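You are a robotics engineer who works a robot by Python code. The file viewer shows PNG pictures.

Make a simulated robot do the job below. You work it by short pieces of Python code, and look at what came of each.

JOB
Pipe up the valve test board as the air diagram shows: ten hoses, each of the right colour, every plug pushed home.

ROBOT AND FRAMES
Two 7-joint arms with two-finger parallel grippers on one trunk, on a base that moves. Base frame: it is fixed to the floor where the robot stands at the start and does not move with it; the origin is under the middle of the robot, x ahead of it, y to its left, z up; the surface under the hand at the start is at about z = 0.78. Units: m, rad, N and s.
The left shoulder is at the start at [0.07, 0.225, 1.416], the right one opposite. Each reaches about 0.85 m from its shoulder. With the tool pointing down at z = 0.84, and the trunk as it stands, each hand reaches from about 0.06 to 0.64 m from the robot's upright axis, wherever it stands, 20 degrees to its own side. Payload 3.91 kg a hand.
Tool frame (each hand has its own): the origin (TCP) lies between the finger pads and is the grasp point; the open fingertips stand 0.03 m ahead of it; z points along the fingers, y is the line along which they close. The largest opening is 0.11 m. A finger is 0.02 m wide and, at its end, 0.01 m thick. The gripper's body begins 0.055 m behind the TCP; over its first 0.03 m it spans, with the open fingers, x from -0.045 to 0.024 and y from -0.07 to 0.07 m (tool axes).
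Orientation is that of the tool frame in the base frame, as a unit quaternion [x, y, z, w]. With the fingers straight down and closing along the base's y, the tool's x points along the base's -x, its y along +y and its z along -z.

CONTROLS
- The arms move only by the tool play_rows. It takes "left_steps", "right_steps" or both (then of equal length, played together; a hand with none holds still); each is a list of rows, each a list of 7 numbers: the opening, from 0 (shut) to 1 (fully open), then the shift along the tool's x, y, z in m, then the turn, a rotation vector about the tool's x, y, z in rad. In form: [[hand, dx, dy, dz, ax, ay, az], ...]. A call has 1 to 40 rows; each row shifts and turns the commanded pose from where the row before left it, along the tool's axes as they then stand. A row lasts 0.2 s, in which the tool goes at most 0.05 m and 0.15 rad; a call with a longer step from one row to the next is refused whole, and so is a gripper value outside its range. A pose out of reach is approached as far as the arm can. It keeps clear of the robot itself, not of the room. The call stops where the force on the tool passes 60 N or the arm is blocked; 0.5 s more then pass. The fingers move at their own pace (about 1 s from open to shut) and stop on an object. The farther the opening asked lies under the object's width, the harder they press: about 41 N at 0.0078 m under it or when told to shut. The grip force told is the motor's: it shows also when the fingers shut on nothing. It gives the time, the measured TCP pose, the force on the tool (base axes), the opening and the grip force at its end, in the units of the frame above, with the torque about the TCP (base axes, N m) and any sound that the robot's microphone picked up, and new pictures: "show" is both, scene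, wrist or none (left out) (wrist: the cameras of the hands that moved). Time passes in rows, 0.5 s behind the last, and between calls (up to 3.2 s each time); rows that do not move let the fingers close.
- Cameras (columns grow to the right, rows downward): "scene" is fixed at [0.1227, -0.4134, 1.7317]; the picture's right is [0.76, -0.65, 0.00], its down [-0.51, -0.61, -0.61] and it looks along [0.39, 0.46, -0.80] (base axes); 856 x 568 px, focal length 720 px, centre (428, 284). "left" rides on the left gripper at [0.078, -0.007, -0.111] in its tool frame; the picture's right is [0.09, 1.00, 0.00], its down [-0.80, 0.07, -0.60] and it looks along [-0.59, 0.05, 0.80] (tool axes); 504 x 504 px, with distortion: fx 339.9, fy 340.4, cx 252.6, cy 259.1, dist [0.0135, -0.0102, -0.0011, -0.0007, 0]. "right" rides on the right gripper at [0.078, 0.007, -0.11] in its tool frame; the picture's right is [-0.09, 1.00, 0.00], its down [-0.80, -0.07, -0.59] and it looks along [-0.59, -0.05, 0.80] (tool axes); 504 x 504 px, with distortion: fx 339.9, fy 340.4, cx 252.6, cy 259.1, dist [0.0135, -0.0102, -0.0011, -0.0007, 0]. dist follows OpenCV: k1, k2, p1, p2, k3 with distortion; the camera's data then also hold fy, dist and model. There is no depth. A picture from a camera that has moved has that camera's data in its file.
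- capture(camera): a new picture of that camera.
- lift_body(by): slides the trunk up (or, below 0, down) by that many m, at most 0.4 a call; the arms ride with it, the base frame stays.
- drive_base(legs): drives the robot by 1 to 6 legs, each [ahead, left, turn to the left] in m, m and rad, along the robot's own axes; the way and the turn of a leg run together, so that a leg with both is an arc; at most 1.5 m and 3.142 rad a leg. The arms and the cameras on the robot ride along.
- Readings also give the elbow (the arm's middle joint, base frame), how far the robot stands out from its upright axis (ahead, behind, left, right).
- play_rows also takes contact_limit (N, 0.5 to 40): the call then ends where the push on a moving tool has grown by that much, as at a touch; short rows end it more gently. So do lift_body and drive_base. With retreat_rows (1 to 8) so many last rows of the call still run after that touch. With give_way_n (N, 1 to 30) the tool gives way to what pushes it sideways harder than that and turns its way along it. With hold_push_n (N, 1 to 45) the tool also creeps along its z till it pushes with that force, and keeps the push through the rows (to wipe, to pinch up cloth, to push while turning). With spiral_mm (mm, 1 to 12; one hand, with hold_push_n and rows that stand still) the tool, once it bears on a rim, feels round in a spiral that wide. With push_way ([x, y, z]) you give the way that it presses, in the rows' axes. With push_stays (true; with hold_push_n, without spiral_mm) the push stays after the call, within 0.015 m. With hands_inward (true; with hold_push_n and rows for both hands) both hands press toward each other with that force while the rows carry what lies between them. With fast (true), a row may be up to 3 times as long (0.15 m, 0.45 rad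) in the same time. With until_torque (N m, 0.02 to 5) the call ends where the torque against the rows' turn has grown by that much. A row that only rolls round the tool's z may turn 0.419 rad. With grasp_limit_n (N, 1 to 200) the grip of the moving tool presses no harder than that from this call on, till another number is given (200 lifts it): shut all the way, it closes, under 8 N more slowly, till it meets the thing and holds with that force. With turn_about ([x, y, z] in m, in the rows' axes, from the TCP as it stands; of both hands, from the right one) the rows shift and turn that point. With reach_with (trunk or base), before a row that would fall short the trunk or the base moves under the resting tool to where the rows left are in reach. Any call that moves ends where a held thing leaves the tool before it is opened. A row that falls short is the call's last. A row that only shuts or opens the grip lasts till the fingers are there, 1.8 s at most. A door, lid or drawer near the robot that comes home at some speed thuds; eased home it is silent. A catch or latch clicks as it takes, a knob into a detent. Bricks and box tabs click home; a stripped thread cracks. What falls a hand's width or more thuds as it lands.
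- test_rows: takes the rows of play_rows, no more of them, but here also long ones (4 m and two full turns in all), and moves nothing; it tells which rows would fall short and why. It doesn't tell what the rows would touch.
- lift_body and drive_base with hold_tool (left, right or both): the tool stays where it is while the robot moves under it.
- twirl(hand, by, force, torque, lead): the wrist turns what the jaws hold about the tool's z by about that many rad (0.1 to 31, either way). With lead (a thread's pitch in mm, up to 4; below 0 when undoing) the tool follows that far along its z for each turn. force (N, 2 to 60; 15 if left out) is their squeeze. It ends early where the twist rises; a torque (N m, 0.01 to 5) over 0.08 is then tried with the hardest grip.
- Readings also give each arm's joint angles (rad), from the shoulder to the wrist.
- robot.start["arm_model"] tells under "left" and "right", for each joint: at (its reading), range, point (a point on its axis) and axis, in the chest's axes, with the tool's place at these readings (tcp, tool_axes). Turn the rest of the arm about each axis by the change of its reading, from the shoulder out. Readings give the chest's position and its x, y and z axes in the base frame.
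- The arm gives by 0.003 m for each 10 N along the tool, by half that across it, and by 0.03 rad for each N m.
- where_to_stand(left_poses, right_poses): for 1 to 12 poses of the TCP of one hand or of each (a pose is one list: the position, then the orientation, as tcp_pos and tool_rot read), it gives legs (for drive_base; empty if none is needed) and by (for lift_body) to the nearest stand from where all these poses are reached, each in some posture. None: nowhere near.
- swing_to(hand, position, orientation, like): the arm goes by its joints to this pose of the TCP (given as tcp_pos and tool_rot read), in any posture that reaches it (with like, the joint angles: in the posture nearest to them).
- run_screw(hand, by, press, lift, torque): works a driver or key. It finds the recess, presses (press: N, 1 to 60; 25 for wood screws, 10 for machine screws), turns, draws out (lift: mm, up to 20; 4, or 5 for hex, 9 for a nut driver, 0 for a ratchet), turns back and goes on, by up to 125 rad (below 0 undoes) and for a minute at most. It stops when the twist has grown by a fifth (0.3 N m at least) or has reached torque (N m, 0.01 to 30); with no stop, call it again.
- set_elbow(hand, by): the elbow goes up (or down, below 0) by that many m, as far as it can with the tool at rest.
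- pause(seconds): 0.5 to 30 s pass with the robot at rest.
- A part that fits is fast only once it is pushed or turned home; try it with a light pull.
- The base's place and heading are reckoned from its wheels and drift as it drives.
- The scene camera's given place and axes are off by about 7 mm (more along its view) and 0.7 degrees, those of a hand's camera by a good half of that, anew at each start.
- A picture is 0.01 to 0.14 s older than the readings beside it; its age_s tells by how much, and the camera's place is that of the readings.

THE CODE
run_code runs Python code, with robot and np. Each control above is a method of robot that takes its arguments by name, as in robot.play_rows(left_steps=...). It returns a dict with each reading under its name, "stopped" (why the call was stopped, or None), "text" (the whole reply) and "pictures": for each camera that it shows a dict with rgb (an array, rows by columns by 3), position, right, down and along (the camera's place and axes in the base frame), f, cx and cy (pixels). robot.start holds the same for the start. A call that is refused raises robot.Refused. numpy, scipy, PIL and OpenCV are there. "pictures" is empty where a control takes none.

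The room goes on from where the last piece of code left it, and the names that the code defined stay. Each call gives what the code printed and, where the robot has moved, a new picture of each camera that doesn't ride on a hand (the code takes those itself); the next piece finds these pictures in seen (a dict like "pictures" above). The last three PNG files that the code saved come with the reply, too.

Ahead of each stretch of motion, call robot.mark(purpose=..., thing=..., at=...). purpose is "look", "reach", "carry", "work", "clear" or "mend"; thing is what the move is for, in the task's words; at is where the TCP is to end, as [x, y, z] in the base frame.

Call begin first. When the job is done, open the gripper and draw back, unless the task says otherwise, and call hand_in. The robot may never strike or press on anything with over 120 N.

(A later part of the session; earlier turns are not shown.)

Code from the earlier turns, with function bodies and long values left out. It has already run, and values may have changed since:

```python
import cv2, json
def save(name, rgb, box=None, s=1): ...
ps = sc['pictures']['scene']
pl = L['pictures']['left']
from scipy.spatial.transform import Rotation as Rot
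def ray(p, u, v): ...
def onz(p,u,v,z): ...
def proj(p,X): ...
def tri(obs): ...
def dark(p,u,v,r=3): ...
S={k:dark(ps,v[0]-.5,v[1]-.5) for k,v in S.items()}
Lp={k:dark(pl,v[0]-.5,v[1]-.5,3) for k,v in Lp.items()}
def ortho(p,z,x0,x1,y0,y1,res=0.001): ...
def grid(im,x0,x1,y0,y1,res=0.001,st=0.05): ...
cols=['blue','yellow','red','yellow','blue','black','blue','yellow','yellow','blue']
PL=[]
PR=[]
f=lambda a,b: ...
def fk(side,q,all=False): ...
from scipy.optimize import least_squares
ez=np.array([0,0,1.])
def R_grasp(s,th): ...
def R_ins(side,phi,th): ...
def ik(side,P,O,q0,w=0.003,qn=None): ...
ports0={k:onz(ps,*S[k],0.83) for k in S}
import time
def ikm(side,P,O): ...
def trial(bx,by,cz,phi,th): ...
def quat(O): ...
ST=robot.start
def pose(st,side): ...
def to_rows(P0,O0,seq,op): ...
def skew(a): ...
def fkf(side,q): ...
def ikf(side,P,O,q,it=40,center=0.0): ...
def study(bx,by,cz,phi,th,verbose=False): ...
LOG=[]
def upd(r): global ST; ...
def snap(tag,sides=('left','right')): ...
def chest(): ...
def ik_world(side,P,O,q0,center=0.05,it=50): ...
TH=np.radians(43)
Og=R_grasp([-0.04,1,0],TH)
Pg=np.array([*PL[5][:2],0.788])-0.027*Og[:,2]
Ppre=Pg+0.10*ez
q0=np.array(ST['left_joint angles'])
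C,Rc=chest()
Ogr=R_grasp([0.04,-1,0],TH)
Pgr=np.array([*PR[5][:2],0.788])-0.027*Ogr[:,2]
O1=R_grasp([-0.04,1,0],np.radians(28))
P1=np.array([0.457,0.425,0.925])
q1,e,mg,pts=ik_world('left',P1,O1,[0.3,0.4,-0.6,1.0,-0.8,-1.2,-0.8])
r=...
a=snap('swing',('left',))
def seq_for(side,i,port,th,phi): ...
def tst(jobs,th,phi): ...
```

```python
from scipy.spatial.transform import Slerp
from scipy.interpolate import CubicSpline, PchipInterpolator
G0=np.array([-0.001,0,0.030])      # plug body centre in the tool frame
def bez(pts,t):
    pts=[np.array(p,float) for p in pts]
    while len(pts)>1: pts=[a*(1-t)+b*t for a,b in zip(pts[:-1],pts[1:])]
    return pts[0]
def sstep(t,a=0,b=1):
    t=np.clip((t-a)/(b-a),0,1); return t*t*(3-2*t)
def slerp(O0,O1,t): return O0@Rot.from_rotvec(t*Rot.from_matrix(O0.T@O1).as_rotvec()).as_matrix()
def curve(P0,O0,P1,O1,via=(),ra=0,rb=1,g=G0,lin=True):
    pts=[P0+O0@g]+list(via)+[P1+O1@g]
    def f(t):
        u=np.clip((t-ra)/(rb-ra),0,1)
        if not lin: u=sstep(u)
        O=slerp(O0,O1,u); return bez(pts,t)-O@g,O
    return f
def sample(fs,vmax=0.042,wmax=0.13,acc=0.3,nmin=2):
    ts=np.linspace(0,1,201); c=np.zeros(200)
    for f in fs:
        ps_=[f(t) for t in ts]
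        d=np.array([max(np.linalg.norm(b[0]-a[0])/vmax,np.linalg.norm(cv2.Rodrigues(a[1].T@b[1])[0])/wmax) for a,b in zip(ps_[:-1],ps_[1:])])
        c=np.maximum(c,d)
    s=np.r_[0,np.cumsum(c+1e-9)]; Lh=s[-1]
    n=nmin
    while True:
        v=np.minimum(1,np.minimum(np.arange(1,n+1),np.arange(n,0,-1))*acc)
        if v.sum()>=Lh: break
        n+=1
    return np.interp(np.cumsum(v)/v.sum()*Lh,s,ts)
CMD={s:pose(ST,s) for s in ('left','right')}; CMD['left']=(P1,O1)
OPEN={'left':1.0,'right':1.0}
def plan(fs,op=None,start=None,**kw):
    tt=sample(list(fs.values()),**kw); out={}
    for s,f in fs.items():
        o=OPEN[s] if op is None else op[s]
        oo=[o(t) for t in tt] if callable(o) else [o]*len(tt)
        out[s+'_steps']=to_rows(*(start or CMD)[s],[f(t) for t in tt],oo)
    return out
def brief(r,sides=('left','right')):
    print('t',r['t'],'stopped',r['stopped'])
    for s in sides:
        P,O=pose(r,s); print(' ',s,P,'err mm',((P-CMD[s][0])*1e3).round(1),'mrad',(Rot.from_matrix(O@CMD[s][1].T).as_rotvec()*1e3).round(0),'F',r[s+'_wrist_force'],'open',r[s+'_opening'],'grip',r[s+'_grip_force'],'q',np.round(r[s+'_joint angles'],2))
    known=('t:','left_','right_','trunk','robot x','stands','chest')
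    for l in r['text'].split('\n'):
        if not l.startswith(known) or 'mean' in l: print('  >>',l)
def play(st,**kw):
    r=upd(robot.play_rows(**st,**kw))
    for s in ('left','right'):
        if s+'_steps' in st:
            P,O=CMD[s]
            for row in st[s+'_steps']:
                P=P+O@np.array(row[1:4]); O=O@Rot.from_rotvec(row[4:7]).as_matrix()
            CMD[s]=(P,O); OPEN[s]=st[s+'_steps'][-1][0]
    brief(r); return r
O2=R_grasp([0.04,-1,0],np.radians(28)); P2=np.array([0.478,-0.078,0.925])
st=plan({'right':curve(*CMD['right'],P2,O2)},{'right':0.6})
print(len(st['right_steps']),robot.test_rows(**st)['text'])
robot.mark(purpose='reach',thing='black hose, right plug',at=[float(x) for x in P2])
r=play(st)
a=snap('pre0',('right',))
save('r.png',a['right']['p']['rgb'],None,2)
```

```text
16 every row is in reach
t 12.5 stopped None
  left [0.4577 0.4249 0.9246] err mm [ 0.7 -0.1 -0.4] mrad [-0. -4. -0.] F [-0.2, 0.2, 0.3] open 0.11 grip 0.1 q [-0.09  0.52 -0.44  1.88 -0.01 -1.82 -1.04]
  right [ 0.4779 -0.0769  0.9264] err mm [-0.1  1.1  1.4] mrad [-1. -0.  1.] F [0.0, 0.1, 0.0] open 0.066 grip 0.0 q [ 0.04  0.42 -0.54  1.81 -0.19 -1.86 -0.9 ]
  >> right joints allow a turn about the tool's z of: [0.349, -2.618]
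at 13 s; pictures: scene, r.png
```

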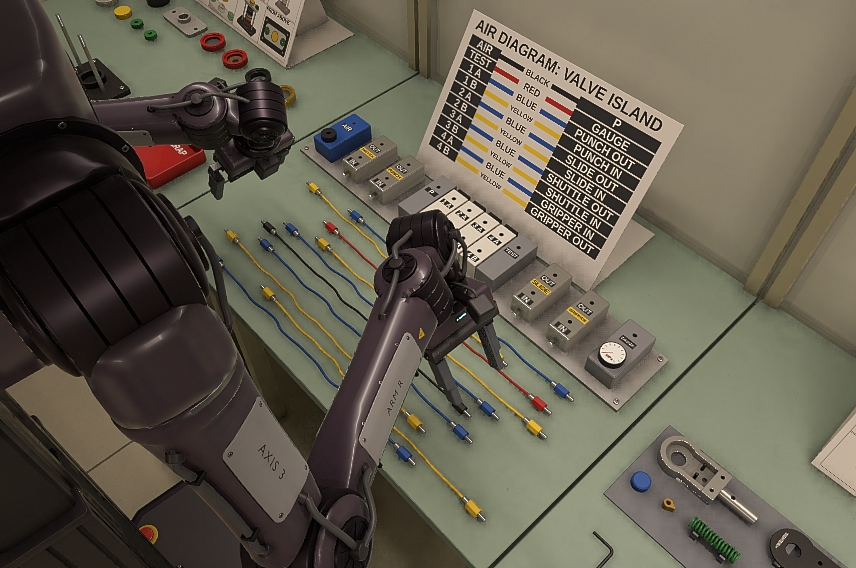

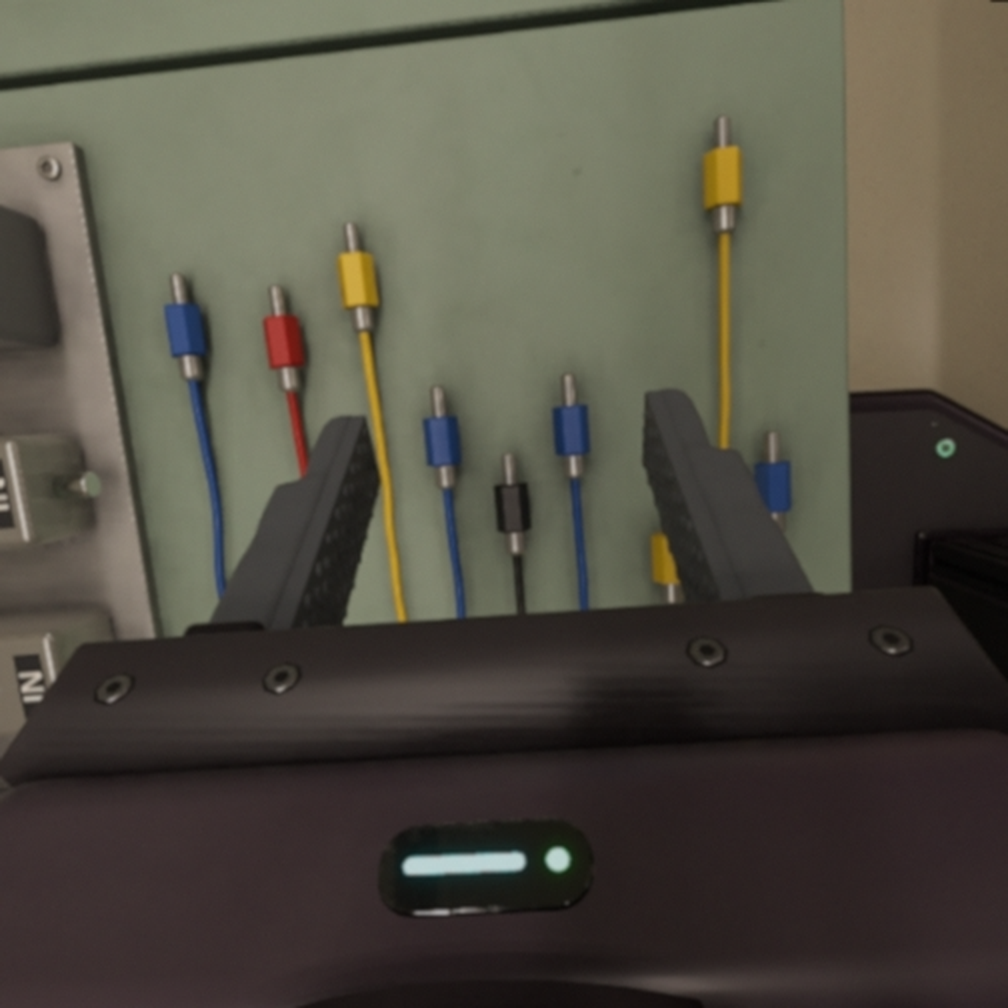

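```python
for e in LOG: print(e['tag'],e['side'],(e['O'].T@(e['p']['position']-e['P'])).round(4),(e['O'].T@e['p']['along']).round(4),(e['O'].T@e['p']['right']).round(4))
eL=[e for e in LOG if e['tag']=='swing'][0]; eR=LOG[-1]
bL=onz(eL['p'],489/2-.5,467/2-.5,0.788); bR=onz(eR['p'],512/2-.5,507/2-.5,0.788)
dL=onz(eL['p'],491/2-.5,412/2-.5,0.788)-onz(eL['p'],485/2-.5,516/2-.5,0.788)
dR=onz(eR['p'],508/2-.5,454/2-.5,0.788)-onz(eR['p'],517/2-.5,554/2-.5,0.788)
print(bL,dL,bR,dR)
print(tri([(eL['p'],489/2-.5,467/2-.5),(LOG[2]['p'],451/2-.5,116/2-.5)]))
OL=R_grasp(dL,TH); OR=R_grasp(dR,TH)
PLp=bL+0.025*ez-OL@G0; PRp=bR+0.025*ez-OR@G0
st=plan({'left':curve(*CMD['left'],PLp,OL),'right':curve(*CMD['right'],PRp,OR)},{'left':0.23,'right':0.23})
print(len(st['right_steps']),robot.test_rows(**st)['text'])
```

```text
drive left [ 0.0776 -0.0081 -0.1119] [-0.5923  0.0519  0.8041] [ 0.0858  0.9963 -0.0013]
drive right [ 0.077   0.0081 -0.1121] [-0.5931 -0.0502  0.8035] [-0.088   0.9961 -0.0026]
lift left [ 0.0783 -0.0072 -0.111 ] [-0.5927  0.05    0.8039] [0.0854 0.9964 0.0011]
lift right [ 0.0771  0.0093 -0.1112] [-0.5913 -0.0524  0.8047] [-0.0875  0.9962  0.0005]
swing left [ 0.0796 -0.0061 -0.1125] [-0.5926  0.0519  0.8038] [ 0.0874  0.9962 -0.    ]
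pre0 right [ 0.0775  0.0072 -0.1102] [-0.5909 -0.0516  0.8051] [-0.0893  0.996  -0.0019]
[0.4579 0.4222 0.788 ] [-0.0023  0.0417  0.    ] [ 0.4814 -0.0588  0.788 ] [ 0.0021 -0.0407  0.    ]
(array([0.4582, 0.4185, 0.7985]), [np.float64(0.004518035729592116), np.float64(0.004518035729592211)])
5 every row is in reach
at 13 s; pictures: scene
```

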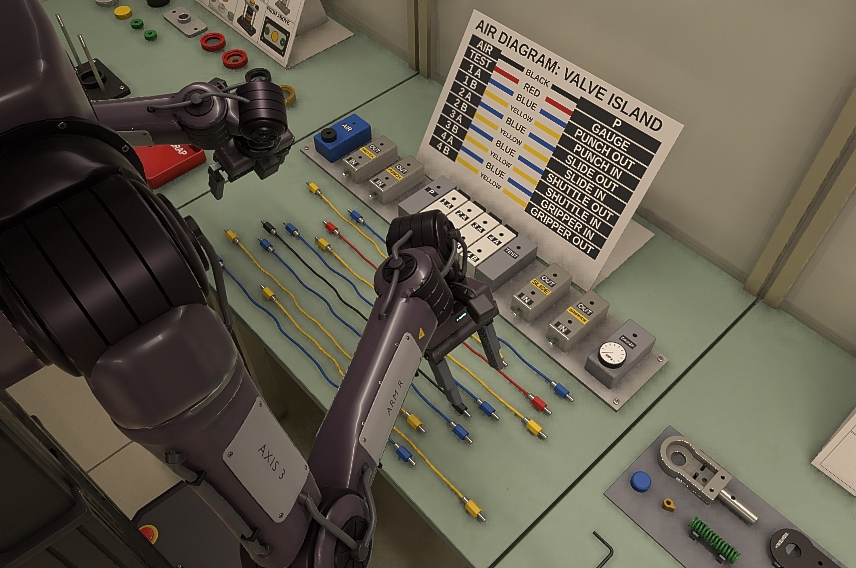

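```python
st=plan({'left':curve(*CMD['left'],PLp,OL),'right':curve(*CMD['right'],PRp,OR)},{'left':0.23,'right':0.23},nmin=7)
robot.mark(purpose='reach',thing='black hose, both plugs',at=[float(x) for x in PLp])
r=play(st,show='wrist')
for s in ('left','right'):
    P,O=pose(r,s); p=r['pictures'][s]; print(s,(O.T@(p['position']-P)).round(4),(O.T@p['along']).round(4),(O.T@p['right']).round(4))
a=snap('pre1')
for s in ('left','right'):
    P,O=pose(r,s); p=a[s]['p']; print(s,(O.T@(p['position']-P)).round(4),(O.T@p['along']).round(4),(O.T@p['right']).round(4))
a2=robot.capture(camera='left')['pictures']['left']; print(a2['position'],a['left']['p']['position'])
save('l.png',a['left']['p']['rgb'],(100,60,400,360),3.5); save('r.png',a['right']['p']['rgb'],(100,60,400,360),3.5)
```

```text
t 15.0 stopped None
  left [0.4597 0.4021 0.8368] err mm [ 0.7 -0.4  1.2] mrad [-2. -1. -4.] F [-1.1, -0.4, -0.4] open 0.0253 grip 0.0 q [ 0.22  0.49 -0.94  1.45 -0.03 -1.78 -0.68]
  right [ 0.4805 -0.0385  0.8364] err mm [0.1 0.6 0.8] mrad [-1. -2.  2.] F [-0.3, 1.1, -0.4] open 0.025 grip 0.1 q [ 0.33  0.33 -1.03  1.34 -0.18 -1.81 -0.57]
  >> left joints allow a turn about the tool's z of: [3.316, 0.0]
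  >> right joints allow a turn about the tool's z of: [0.0, -3.316]
left [ 0.0776 -0.0069 -0.1111] [-0.5924  0.0535  0.8039] [ 0.0886  0.9961 -0.001 ]
right [ 0.0774  0.0077 -0.1126] [-0.5931 -0.0535  0.8034] [-0.0915  0.9958 -0.0011]
left [ 0.0776 -0.0069 -0.1111] [-0.5924  0.0535  0.8039] [ 0.0886  0.9961 -0.001 ]
right [ 0.0774  0.0077 -0.1126] [-0.5931 -0.0535  0.8034] [-0.0915  0.9958 -0.0011]
[0.4537 0.383  0.971 ] [0.4537 0.383  0.971 ]
at 15 s; pictures: scene, l.png, r.png
```

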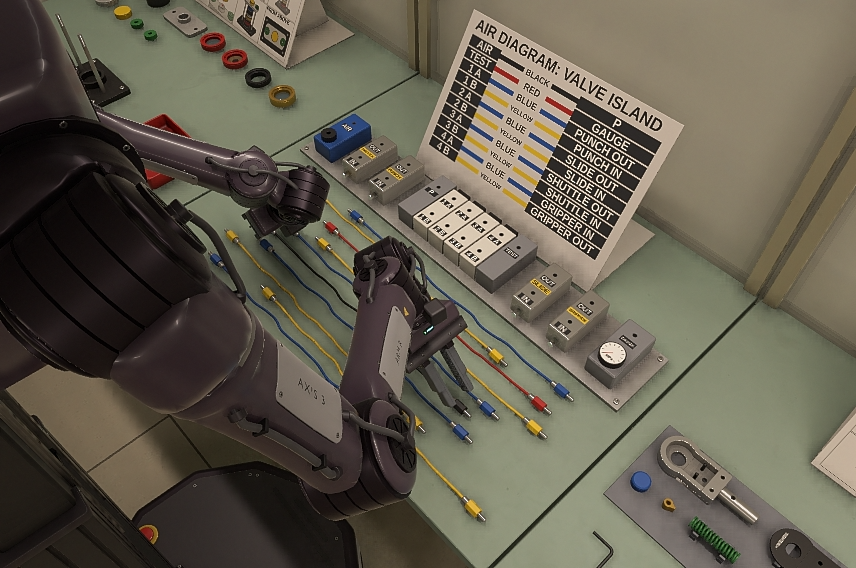

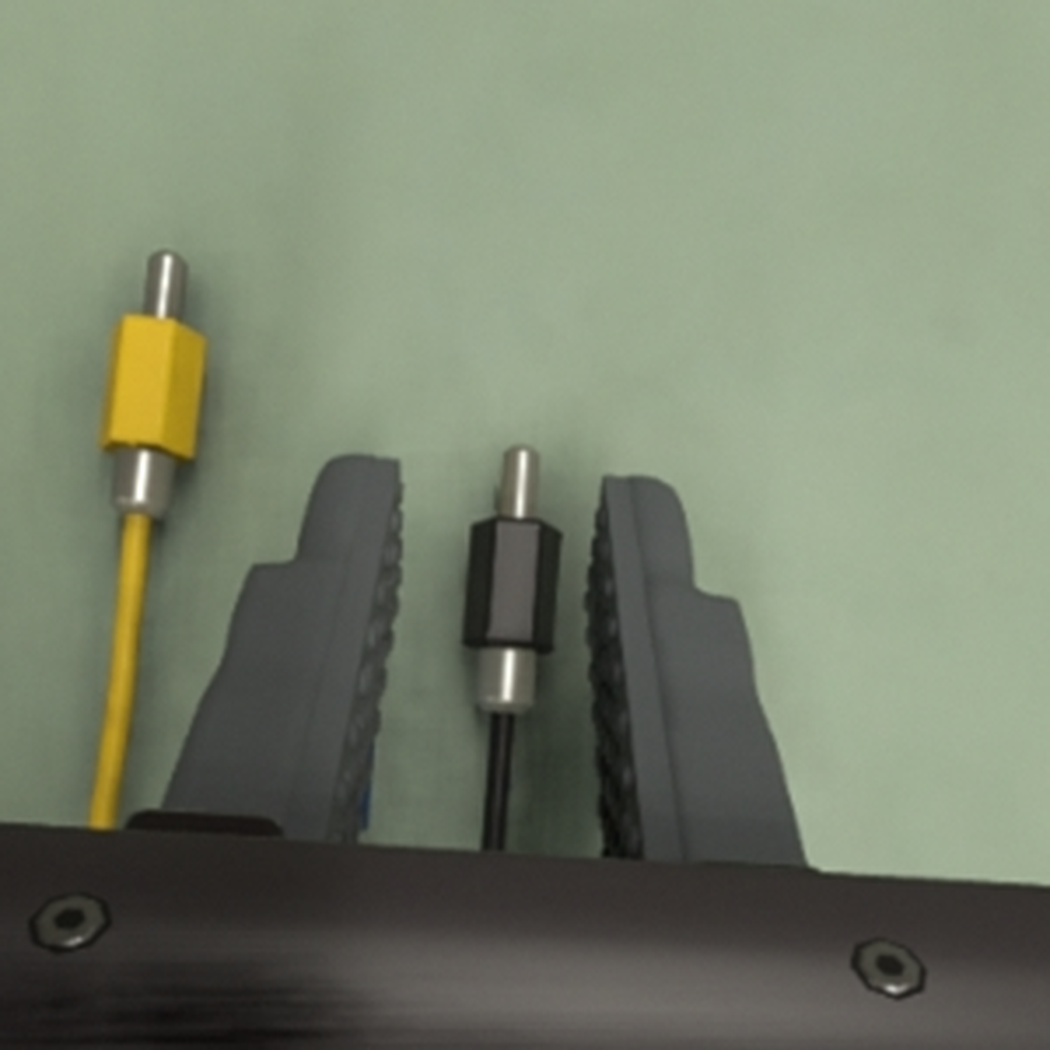

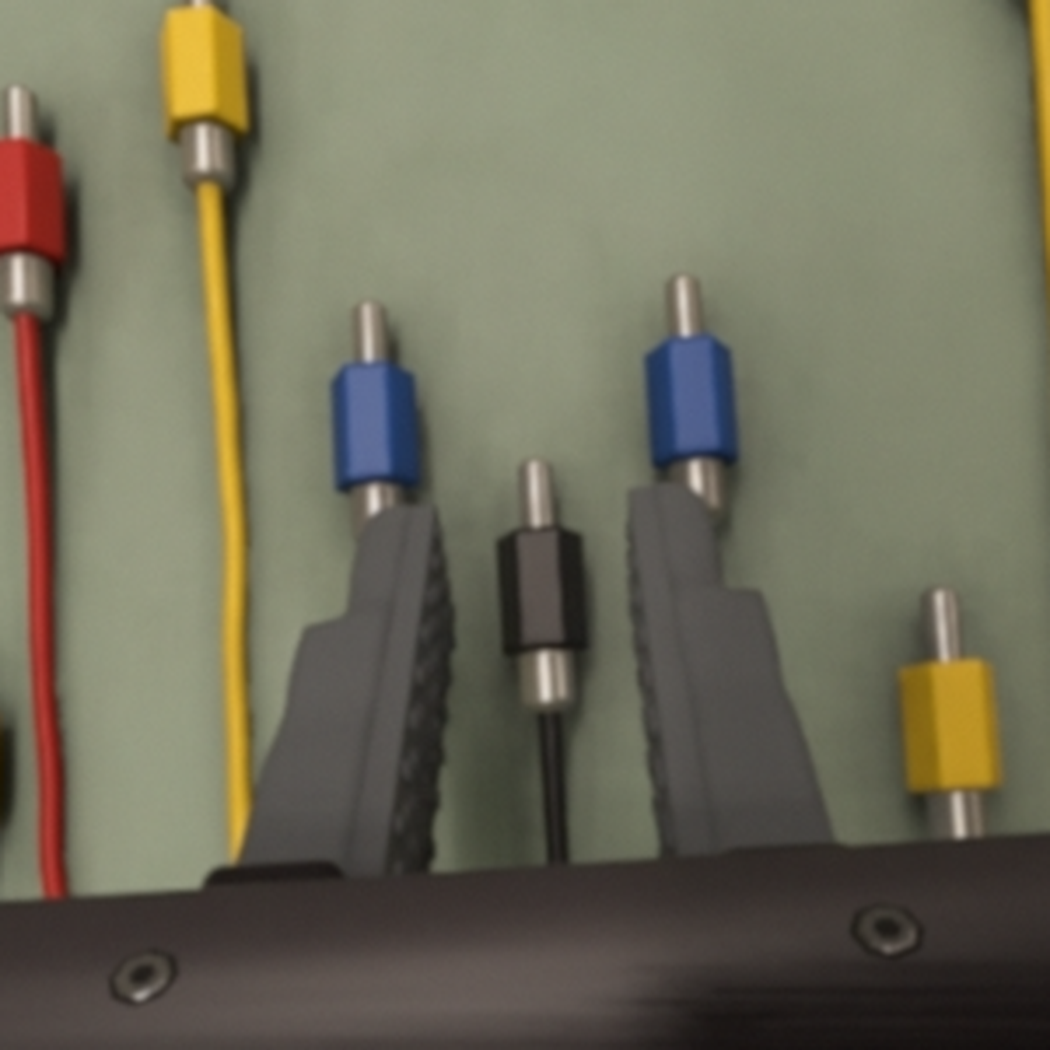

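```python
def cmask(rgb,col):
    f=rgb.astype(float); R_,G_,B_=f[...,0],f[...,1],f[...,2]; s=R_+G_+B_+15
    if col=='blue': return (B_-R_)/s
    if col=='red': return (R_-G_)/s
    if col=='yellow': return ((R_+G_)/2-B_)/s+0.5*(R_-G_)/s
    return -s/400
def body_centroid(p,X,col,sv,dbg=None):
    c=proj(p,X)[0]; dist=np.linalg.norm(X-p['position']); k=p['f']/dist; R_=int(0.024*k)+2; U=6
    u0,v0=int(c[0])-R_,int(c[1])-R_; H,W=p['rgb'].shape[:2]
    if not(0.012*k<c[0]<W-0.012*k and 0.012*k<c[1]<H-0.012*k): return None
    pad=cv2.copyMakeBorder(p['rgb'],200,200,200,200,cv2.BORDER_REPLICATE)
    im=cv2.resize(pad[v0+200:v0+200+2*R_,u0+200:u0+200+2*R_],None,fx=U,fy=U,interpolation=cv2.INTER_CUBIC)
    m=cmask(im,col); bg=np.median(m); fg=np.percentile(m,96)
    b=(m>bg+0.5*(fg-bg)).astype(np.uint8); ks=int(0.0065*k*U)|1
    b=cv2.morphologyEx(b,cv2.MORPH_CLOSE,np.ones((5,5)))
    o=cv2.morphologyEx(b,cv2.MORPH_OPEN,cv2.getStructuringElement(cv2.MORPH_ELLIPSE,(ks,ks)))
    n,lab,stt,cen=cv2.connectedComponentsWithStats(o)
    if n<2: return None
    j=1+np.argmin(np.linalg.norm(cen[1:]-R_*U,axis=1))
    mm=cv2.dilate((lab==j).astype(np.uint8),np.ones((ks//3|1,ks//3|1)))&b
    hull=cv2.convexHull(cv2.findNonZero(mm)); M=cv2.moments(hull)
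    cc=np.array([M['m10'],M['m01']])/M['m00']
    if dbg is not None:
        d=im.copy(); cv2.polylines(d,[hull],True,(255,0,255),1); dbg.append(cv2.resize(d,(120,120),interpolation=cv2.INTER_AREA))
    return (cc+.5)/U-.5+[u0,v0]
IM={'scene':dict(tag='scene',side='scene',p=ps),'start':dict(tag='start',side='left',p=pl,P=pose(robot.start,'left')[0],O=pose(robot.start,'left')[1])}
for e in LOG: IM[e['tag']+e['side'][0]]=e
PT={}
for i in range(10):
    PT['L%d'%i]=np.r_[PL[i][:2]+[0.002,0.007],0.788]; PT['R%d'%i]=np.r_[PR[i][:2]+[0.003,0.003],0.788]
OBS=[]; dbg=[]; names=[]
for n,e in IM.items():
    for k,X in PT.items():
        if (X-e['p']['position'])@e['p']['along']<0.05: continue
        c=body_centroid(e['p'],X,cols[int(k[1])],None,dbg)
        if c is not None: OBS.append([n,k,c]); cv2.putText(dbg[-1],'%d %s %s'%(len(OBS)-1,n,k),(1,10),0,0.36,(255,255,255),1)
def mosaic(L,w=10):
    L=list(L)
    while len(L)%w: L.append(np.zeros_like(L[0]))
    return np.vstack([np.hstack(L[i:i+w]) for i in range(0,len(L),w)])
save('a.png',mosaic(dbg))
```

```text
at 15 s; pictures: a.png
```

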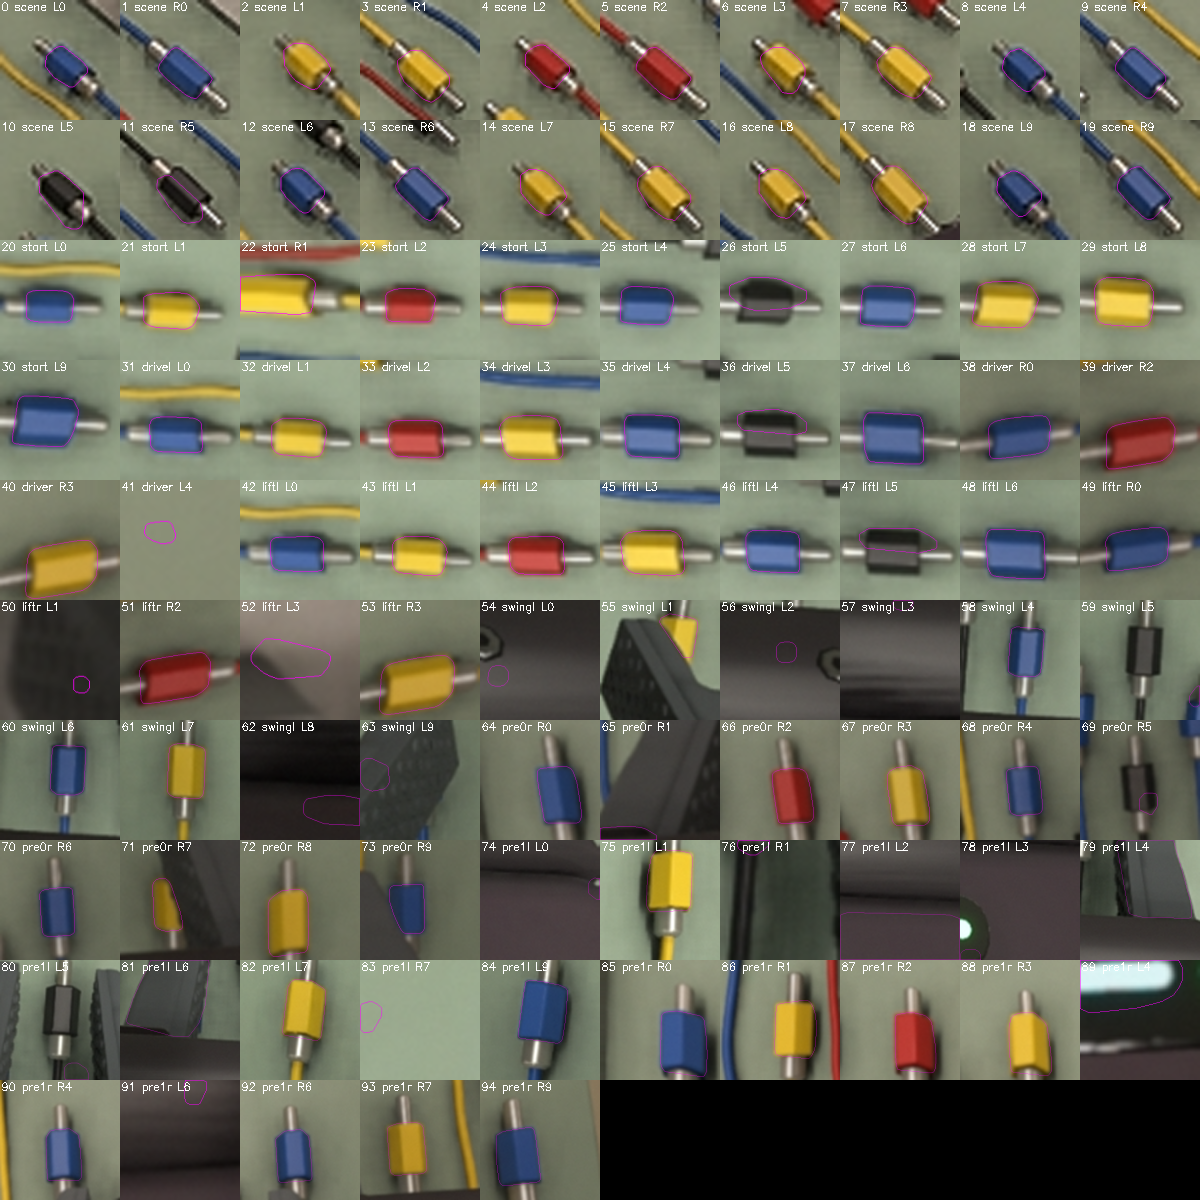

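```python
bad={10,11,22,26,36,41,47,50,52,54,55,56,57,59,62,63,65,69,71,73,74,76,77,78,79,80,81,83,89,91}
OB=[[n,k,c,0.5] for i,(n,k,c) in enumerate(OBS) if i not in bad]
c35=lambda a,b: np.array([100+a/3.5-.5,60+b/3.5-.5]); c2=lambda a,b: np.array([a/2-.5,b/2-.5])
OB+=[['swingl','L5',c2(489,467),.5],['pre1l','L5',c35(512,590),.4],['pre1r','R5',c35(542.5,594),.4],['pre0r','R5',c2(512,507),.6],['liftl','L5',c2(451,116),.6],['start','L5',c2(672,265),.6]]
for k in S: PT[k]=ports0[k].copy(); OB.append(['scene',k,np.array(S[k]),0.25])
for k in Lp:
    if k not in('3A','4A'): OB.append(['start',k,np.array(Lp[k]),0.3])
for k,uv in {'AIR':(557,546),'SHOUT':(443,543),'SHIN':(442,482),'PUOUT':(338,539),'PUIN':(329,478),'P':(226,536),'3B':(31,468)}.items():
    c=np.array(dark(IM['liftl']['p'],*c2(*uv),3)); OB.append(['liftl',k,c,0.3])
    d=proj(IM['drivel']['p'],onz(IM['liftl']['p'],*c,0.83))[0]
    if k!='3B': OB.append(['drivel',k,np.array(dark(IM['drivel']['p'],*d,3)),0.3])
for k,uv in {'GRIN':(981,440),'GROUT':(953,529)}.items():
    c=np.array(dark(IM['liftr']['p'],*c2(*uv),5)); OB.append(['liftr',k,c,0.3])
    d=proj(IM['driver']['p'],onz(IM['liftr']['p'],*c,0.83))[0]; OB.append(['driver',k,np.array(dark(IM['driver']['p'],*d,4)),0.3])
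PT['sLn']=np.array([0.62,0.54,0.79]);PT['sRn']=np.array([0.66,-0.2,0.79]);PT['sRf']=np.array([0.76,-0.2,0.79])
OB+=[['scene','sLn',np.array([295+69/6-.5,100+290/6-.5]),.6],['liftl','sLn',c2(628,414),.6],['swingl','sLn',c2(952,188),.6],
     ['scene','sRn',np.array([460+782/5-.5,230+855/5-.5]),.6],['liftr','sRn',c2(691,371),.6],['pre0r','sRn',c2(50,167),.6],
     ['scene','sRf',np.array([460+1002/5-.5,230+642/5-.5]),.6],['liftr','sRf',c2(687,540),.6]]
FING=[('left',1,-1,.11,c2(240,368)),('left',1,1,.11,c2(725,407)),('left',-1,-1,.11,c2(251,438)),('left',-1,1,.11,c2(705,472)),
('left',1,-1,.0253,c35(400,460)),('left',1,1,.0253,c35(605,476)),
('right',1,-1,.1097,c2(276,424)),('right',1,1,.1097,c2(739,385)),('right',-1,-1,.1097,c2(297,485)),('right',-1,1,.1097,c2(731,450)),
('right',1,-1,.066,c2(364,417)),('right',1,1,.066,c2(645,393)),('right',-1,-1,.066,c2(380,482)),('right',-1,1,.066,c2(643,455)),
('right',1,-1,.025,c35(434,504)),('right',1,1,.025,c35(628,490))]
def camR(p):
    M=np.stack([p['right'],p['down'],p['along']],1); U,_,Vt=np.linalg.svd(M); return U@Vt
NOM={}
for s in('left','right'):
    es=[e for e in IM.values() if e['side']==s]
    NOM[s]=(np.mean([e['O'].T@(e['p']['position']-e['P']) for e in es],0),Rot.from_matrix([e['O'].T@camR(e['p']) for e in es]).mean().as_matrix()); print(s,NOM[s][0],NOM[s][1].T)
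DIST=np.array([0.0135,-0.0102,-0.0011,-0.0007])
def pix(c,hand=True):
    x=c[...,0]/c[...,2];y=c[...,1]/c[...,2]
    if not hand: return np.stack([428+719.8*x,284+719.8*y],-1)
    r2=x*x+y*y;k=1+DIST[0]*r2+DIST[1]*r2*r2
    return np.stack([252.6+339.9*(x*k+2*DIST[2]*x*y+DIST[3]*(r2+2*x*x)),259.1+340.4*(y*k+DIST[2]*(r2+2*y*y)+2*DIST[3]*x*y)],-1)
rv=lambda v: cv2.Rodrigues(np.array(v,float))[0]
def BA(x0=None,verbose=True):
    ims=sorted({o[0] for o in OB}); pts=sorted({o[1] for o in OB}); idx={}; n=0
    for k,m in [(s,6) for s in('left','right','scene')]+[('I'+i,6) for i in ims if i!='scene']+[('P'+k,3) for k in pts]+[('fing',3),('zp',1),('zh',1),('pp',2)]: idx[k]=slice(n,n+m); n+=m
    x=np.zeros(n)
    for k in pts: x[idx['P'+k]]=PT[k]
    x[idx['fing']]=[0.01,0,0.03]; x[idx['zp']]=0.788; x[idx['zh']]=0.83
    base={i:(np.array(IM[i]['p']['position']),camR(IM[i]['p'])) for i in ims}
    by={i:[o for o in OB if o[0]==i] for i in ims}
    pi={i:np.array([np.arange(n)[idx['P'+o[1]]] for o in by[i]]) for i in ims}; uv={i:np.array([o[2] for o in by[i]]) for i in ims}; sg={i:np.array([o[3] for o in by[i]])[:,None] for i in ims}
    def res(x,det=False):
        r=[];D={}
        for i in ims:
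            C,Rc=base[i]; s=IM[i]['side']; m=x[idx[s]]
            C=C+Rc@m[:3]; Rc=Rc@rv(m[3:])
            if i!='scene':
                d=x[idx['I'+i]]; C=C+d[:3]; Rc=rv(d[3:])@Rc
                r+=[d[:3]/(0.003 if i=='start' else 0.0005),d[3:]/(0.003 if i=='start' else 0.0015)]
            e=pix((x[pi[i]]-C)@Rc,i!='scene')+x[idx['pp']]-uv[i]; D[i]=e; r.append((e/sg[i]).ravel())
        f=x[idx['fing']]; D['f']=[]
        for s,a,b,o,c in FING:
            m=x[idx[s]]; C,Rc=NOM[s]; C=C+Rc@m[:3]; Rc=Rc@rv(m[3:])
            e=pix((np.array([a*f[0],b*(o/2+f[1]),f[2]])-C)@Rc)+x[idx['pp']]-c; r.append(e/(0.7 if a>0 else 1.5)); D['f'].append(e)
        r.append((f-[0.01,0,0.03])/[0.0005,0.0007,0.0007]); r.append(x[idx['pp']]/0.4)
        for s in('left','right'): r+=[x[idx[s]][:3]/0.003,x[idx[s]][3:]/0.005]
        r+=[x[idx['scene']][:3]/0.006,x[idx['scene']][3:]/0.009]
        r.append(np.array([(x[idx['P'+k]][2]-x[idx['zp']][0])/0.0003 for k in pts if k[0] in'LR']))
        r.append(np.array([(x[idx['P'+k]][2]-x[idx['zh']][0])/0.0004 for k in pts if k in S]))
        return D if det else np.concatenate(r)
    sol=least_squares(res,x,loss='soft_l1',f_scale=2,x_scale=1e-3,max_nfev=25)
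    x=sol.x; cov=np.linalg.pinv(sol.jac.T@sol.jac); sd=np.sqrt(np.diag(cov))
    for k in pts: PT[k]=x[idx['P'+k]].copy()
    global MNT,PPO
    MNT={s:x[idx[s]].copy() for s in('left','right','scene')}; PPO=x[idx['pp']].copy()
    if verbose:
        for k in('left','right','scene','fing','zp','zh','pp'): print(k,x[idx[k]],'sd',sd[idx[k]])
        D=res(x,True)
        for i in ims: print(i,len(D[i]),'rms',np.sqrt((D[i]**2).mean()).round(2),'' if i=='scene' else (x[idx['I'+i]]*1e3).round(1))
        print(np.round(D['f'],1).T)
    return x,idx,sd
t0=time.time(); x,idx,sd=BA(); print(time.time()-t0)
for k in PT: print(k,PT[k],(sd[idx['P'+k]]*1e3).round(1))
```

```text
left [ 0.078  -0.007  -0.1119] [[ 0.0863  0.9963 -0.0002]
 [-0.8009  0.0693 -0.5948]
 [-0.5925  0.0514  0.8039]]
right [ 0.0773  0.0081 -0.1115] [[-0.0891  0.996  -0.0013]
 [-0.8009 -0.0724 -0.5944]
 [-0.5921 -0.0519  0.8042]]
left [ 0.0049  0.0006 -0.0007 -0.0057  0.0017  0.0039] sd [0.0004 0.0006 0.0008 0.0024 0.0023 0.0015]
right [-0.0012 -0.0018 -0.0087 -0.0021 -0.002   0.0019] sd [0.0005 0.0007 0.0009 0.0029 0.0024 0.0016]
scene [ 0.0062  0.0067  0.0124  0.0104 -0.0034  0.0047] sd [0.0031 0.0028 0.0016 0.0024 0.0027 0.0016]
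fing [0.0091 0.0007 0.0298] sd [0.0002 0.0002 0.0006]
zp [0.7867] sd [0.001]
zh [0.8247] sd [0.0012]
pp [-0.0885 -0.1289] sd [0.3748 0.3847]
drivel 12 rms 0.08 [-0.1  0.2 -0.1  0.8  0.6  0.1]
driver 5 rms 0.05 [-0.3 -0.1 -0.3 -0.8  1.4  0.5]
liftl 15 rms 0.19 [ 0.2  0.   0.3  0.6 -1.1 -0.1]
liftr 7 rms 0.17 [ 0.3  0.   0.3  0.7 -1.4 -0.8]
pre0r 8 rms 0.25 [ 0.   0.3  0.4  0.6 -0.3 -0.5]
pre1l 4 rms 0.23 [ 0.2 -0.3 -0.1 -0.6 -0.2 -0.3]
pre1r 9 rms 0.13 [-0.  -0.3  0.  -0.2  0.5  0.7]
scene 41 rms 0.18 
start 22 rms 0.12 [ 2.2  2.2 -1.1  0.1  0.3  1.1]
swingl 5 rms 0.35 [-0.4  0.  -0.4 -0.1  1.5 -0.3]
[[-0.5  0.5 -0.3  0.4  0.1 -0.1  0.1 -0.2 -0.1 -0.3  0.3 -0.  -0.1 -0.1  0.3 -0.2]
 [ 0.2 -0.7  0.4 -0.5  0.1  0.  -0.3 -0.1  0.1  0.6 -0.4 -0.1 -1.6  1.5  0.6  0. ]]
6.754607677459717
L0 [0.595  0.3422 0.7868] [0.7 0.6 1. ]
R0 [ 0.6138 -0.1371  0.7868] [0.6 0.5 1. ]
L1 [0.578  0.4487 0.7868] [0.6 0.6 1. ]
R1 [ 0.5821 -0.031   0.7867] [0.7 0.5 1. ]
L2 [0.5454 0.3482 0.7867] [0.6 0.6 1. ]
R2 [ 0.5735 -0.1307  0.7868] [0.6 0.5 1. ]
L3 [0.5131 0.3258 0.7867] [0.6 0.6 1. ]
R3 [ 0.5413 -0.1531  0.7867] [0.5 0.5 1. ]
L4 [0.4908 0.3912 0.7868] [0.5 0.5 1. ]
R4 [ 0.5108 -0.0879  0.7867] [0.5 0.5 1. ]
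L5 [0.4626 0.42   0.7866] [0.5 0.5 1. ]
R5 [ 0.483  -0.0587  0.7867] [0.5 0.5 1. ]
L6 [0.4373 0.3889 0.7868] [0.5 0.5 1. ]
R6 [ 0.4576 -0.0902  0.7867] [0.5 0.5 1. ]
L7 [0.4032 0.4443 0.7868] [0.5 0.5 1. ]
R7 [ 0.418  -0.0352  0.7867] [0.5 0.6 1. ]
L8 [0.384  0.2962 0.7867] [0.6 0.7 1. ]
R8 [ 0.3968 -0.1834  0.7867] [0.6 0.6 1. ]
L9 [0.3556 0.4159 0.7867] [0.6 0.6 1. ]
R9 [ 0.3761 -0.0636  0.7866] [0.6 0.6 1. ]
AIR [0.7192 0.5079 0.8246] [0.9 0.8 1.2]
SHOUT [0.7224 0.4259 0.8247] [0.9 0.7 1.2]
SHIN [0.6705 0.4237 0.8246] [0.7 0.7 1.2]
PUOUT [0.7254 0.3509 0.8247] [0.8 0.7 1.2]
PUIN [0.6735 0.3487 0.8247] [0.7 0.6 1.2]
P [0.7286 0.2721 0.8246] [0.8 0.6 1.2]
1A [0.7302 0.2332 0.8247] [0.9 0.7 1.2]
1B [0.6784 0.231  0.8246] [0.8 0.6 1.2]
2A [0.7317 0.1952 0.8247] [0.9 0.7 1.2]
2B [0.6799 0.1931 0.8247] [0.8 0.6 1.2]
3B [0.6814 0.1552 0.8246] [0.8 0.6 1.2]
3A [0.7332 0.1573 0.8247] [0.9 0.8 1.2]
4A [0.735  0.1196 0.8247] [0.9 0.8 1.2]
4B [0.6831 0.1174 0.8246] [0.8 0.6 1.2]
TEST [0.7366 0.0807 0.8247] [0.9 0.8 1.2]
SLOUT [0.7396 0.0018 0.8247] [1.  0.7 1.2]
SLIN [ 0.6878 -0.0003  0.8247] [0.9 0.7 1.2]
GROUT [ 0.7429 -0.0728  0.8247] [0.9 0.7 1.2]
GRIN [ 0.6908 -0.075   0.8247] [0.8 0.6 1.2]
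GAUGE [ 0.7462 -0.1547  0.8247] [1.  0.7 1.2]
sLn [0.6306 0.5481 0.7868] [1.6 1.3 2.5]
sRn [ 0.6608 -0.2016  0.7878] [1.  0.6 1.5]
sRf [ 0.7773 -0.1934  0.775 ] [ 9.3  3.2 12.2]
at 15 s; pictures: none, as the robot has not moved
```

```python
def corr(p,s):
    q=dict(p); Rc=camR(p); m=MNT[s]; q['position']=np.array(p['position'])+Rc@m[:3]; Rc=Rc@rv(m[3:])
    q['right'],q['down'],q['along']=Rc.T; q['cx']=p['cx']+PPO[0]; q['cy']=p['cy']+PPO[1]; return q
cl=corr(IM['pre1l']['p'],'left'); cr=corr(IM['pre1r']['p'],'right')
z=0.7868
A=[onz(cl,*c35(*u),z) for u in[(470,527),(562,533),(553,653),(463,647),(522,445),(505,713)]]
B=[onz(cr,*c35(*u),z) for u in[(498,540),(581,533),(587,648),(504,654),(534,459),(549,711)]]
for Q in(A,B):
    c=np.mean(Q[:4],0); d=Q[4]-Q[5]; d/=np.linalg.norm(d)
    print(c,d,'w',np.linalg.norm(Q[0]-Q[1]),np.linalg.norm(Q[2]-Q[3]),'len',np.linalg.norm(Q[0]-Q[3]),np.linalg.norm(Q[1]-Q[2]),'tip',(Q[4]-c)@d,'ferr',(Q[5]-c)@d)
print('stem d',np.linalg.norm(onz(cl,*c35(502,485),z)-onz(cl,*c35(538,487),z)),'ferrule d',np.linalg.norm(onz(cl,*c35(479,675),z)-onz(cl,*c35(535,679),z)),'hose d',np.linalg.norm(onz(cl,*c35(486,780),z)-onz(cl,*c35(511,781),z)))
for s in('left','right'):
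    e=IM['pre1'+s[0]]; Rc=camR(e['p']); Ot=Rc@NOM[s][1].T; print(s,e['P'],e['p']['position']-Ot@NOM[s][0],CMD[s][0])
save('a.png',ortho(cl,z,0.42,0.51,0.37,0.46,0.0001)); save('b.png',ortho(cr,z,0.44,0.53,-0.11,-0.02,0.0001))
```

```text
[0.4624 0.4202 0.7868] [-0.0509  0.9987  0.    ] w 0.0146498162686193 0.014180586346089739 len 0.019211452164630972 0.01932418042000938 tip 0.023526799942553 ferr -0.019574844671705855
[ 0.4831 -0.0583  0.7868] [ 0.0424 -0.9991  0.    ] w 0.013875955266126398 0.013720177714176846 len 0.019209717418322274 0.01930293348789212 tip 0.022907116328932574 ferr -0.019562480885693987
stem d 0.005753063025018971 ferrule d 0.00880571948459871 hose d 0.003887271771337137
left [0.4597 0.4021 0.8368] [0.4601 0.4024 0.8359] [0.459  0.4025 0.8356]
right [ 0.4805 -0.0385  0.8364] [ 0.4811 -0.0377  0.8373] [ 0.4804 -0.0391  0.8356]
at 15 s; pictures: a.png, b.png
```

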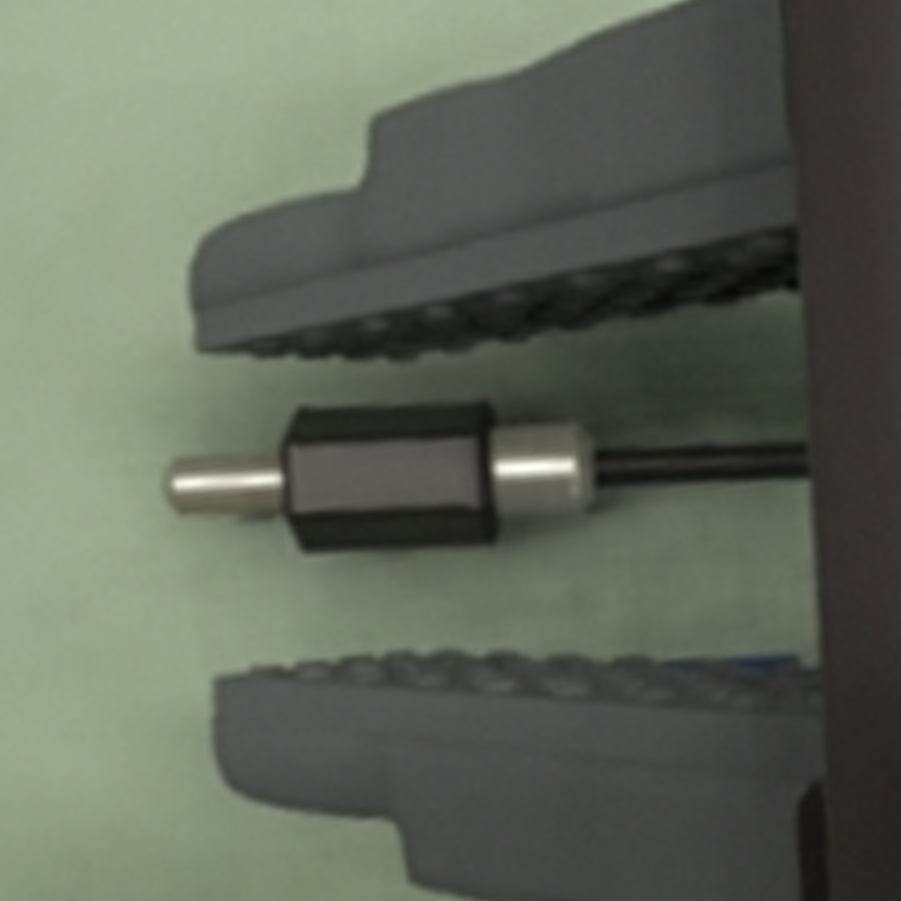

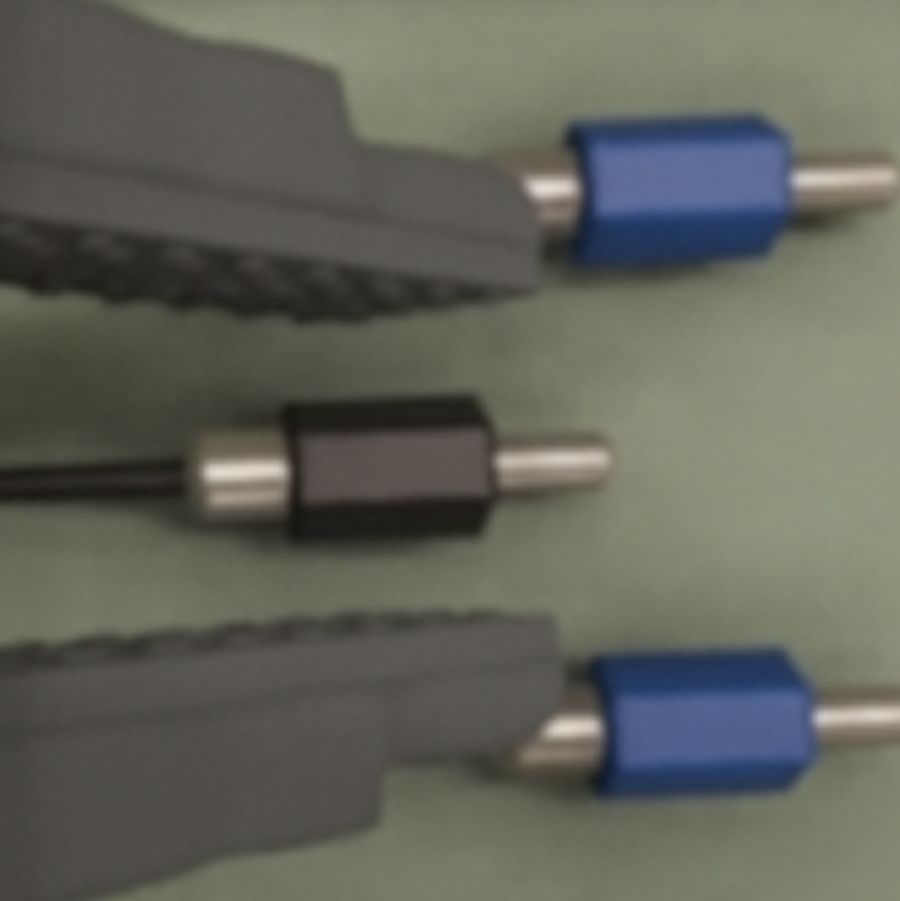

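```python
sT=np.array([np.cos(TH),0,np.sin(TH)]); uT=np.array([np.sin(TH),0,-np.cos(TH)])   # plug axis and 'up at grasp' in the tool frame
G0=0.0193*sT-0.0226*uT; print(G0)
def look(tag,sides=('left','right')):
    a=snap(tag,sides)
    for s in sides:
        e=a[s]; Rc=camR(e['p']); Ot=Rc@NOM[s][1].T; Pt=e['p']['position']-Ot@NOM[s][0]
        e['Pm']=(Pt+e['P'])/2; e['Om']=slerp(Ot,e['O'],0.5); e['c']=corr(e['p'],s); IM[tag+s[0]]=e
        # camera that goes with the fused tool pose
        C=e['Pm']+e['Om']@NOM[s][0]; Rn=e['Om']@NOM[s][1]; q=dict(e['p']); q['position']=C; q['right'],q['down'],q['along']=Rn.T; e['cm']=corr(q,s)
        CMD[s]=(e['Pm'],e['Om'])
    return a
a=look('pre1b')
tg={}
for s,Q in(('left',[(470,527),(562,533),(553,653),(463,647),(522,445),(505,713)]),('right',[(498,540),(581,533),(587,648),(504,654),(534,459),(549,711)])):
    X=[onz(a[s]['cm'],*c35(*u),0.7867) for u in Q]; c=np.mean(X[:4],0); O=R_grasp(X[4]-X[5],TH); tg[s]=(c-O@G0,O); print(s,c,tg[s][0]-CMD[s][0])
def still(st,n=2,op=None):
    for s in st: st[s]+=[[st[s][-1][0] if op is None else op]+[0.]*6 for _ in range(n)]
    return st
def down(s,P1,O1,h=0.012): return curve(*CMD[s],P1,O1,via=[P1+O1@G0+h*ez],rb=0.6,g=G0)
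st=plan({s:down(s,*tg[s]) for s in tg},{'left':0.215,'right':0.215},vmax=0.008,acc=0.34)
print(len(st['left_steps']))
robot.mark(purpose='reach',thing='black hose, both plugs',at=[float(x) for x in tg['left'][0]])
r=play(still(st,2),contact_limit=6)
a=look('g5')
save('l.png',a['left']['p']['rgb'],(150,110,350,310),5); save('r.png',a['right']['p']['rgb'],(150,110,350,310),5)
```

```text
[-0.0013  0.      0.0297]
left [0.4622 0.4201 0.7867] [ 0.0032 -0.0014 -0.0271]
right [ 0.4828 -0.0587  0.7867] [ 0.0012 -0.0013 -0.0275]
6
t 16.9 stopped None
  left [0.4623 0.4013 0.8089] err mm [-0.8  0.4 -0.4] mrad [-1.  3.  3.] F [0.4, 1.2, 2.3] open 0.024 grip 0.0 q [ 0.24  0.44 -0.97  1.33 -0.03 -1.72 -0.66]
  right [ 0.481  -0.0399  0.8099] err mm [-0.9 -0.5  0.6] mrad [-3.  0. -4.] F [0.4, 0.0, 0.2] open 0.0238 grip 0.1 q [ 0.35  0.29 -1.06  1.21 -0.17 -1.74 -0.55]
  >> left_mean force: [0.09, 0.58, 1.23]
  >> right_mean force: [0.06, -0.04, 0.06]
  >> left joints allow a turn about the tool's z of: [3.491, -0.175]
  >> right joints allow a turn about the tool's z of: [0.0, -3.491]
at 17 s; pictures: scene, l.png, r.png
```

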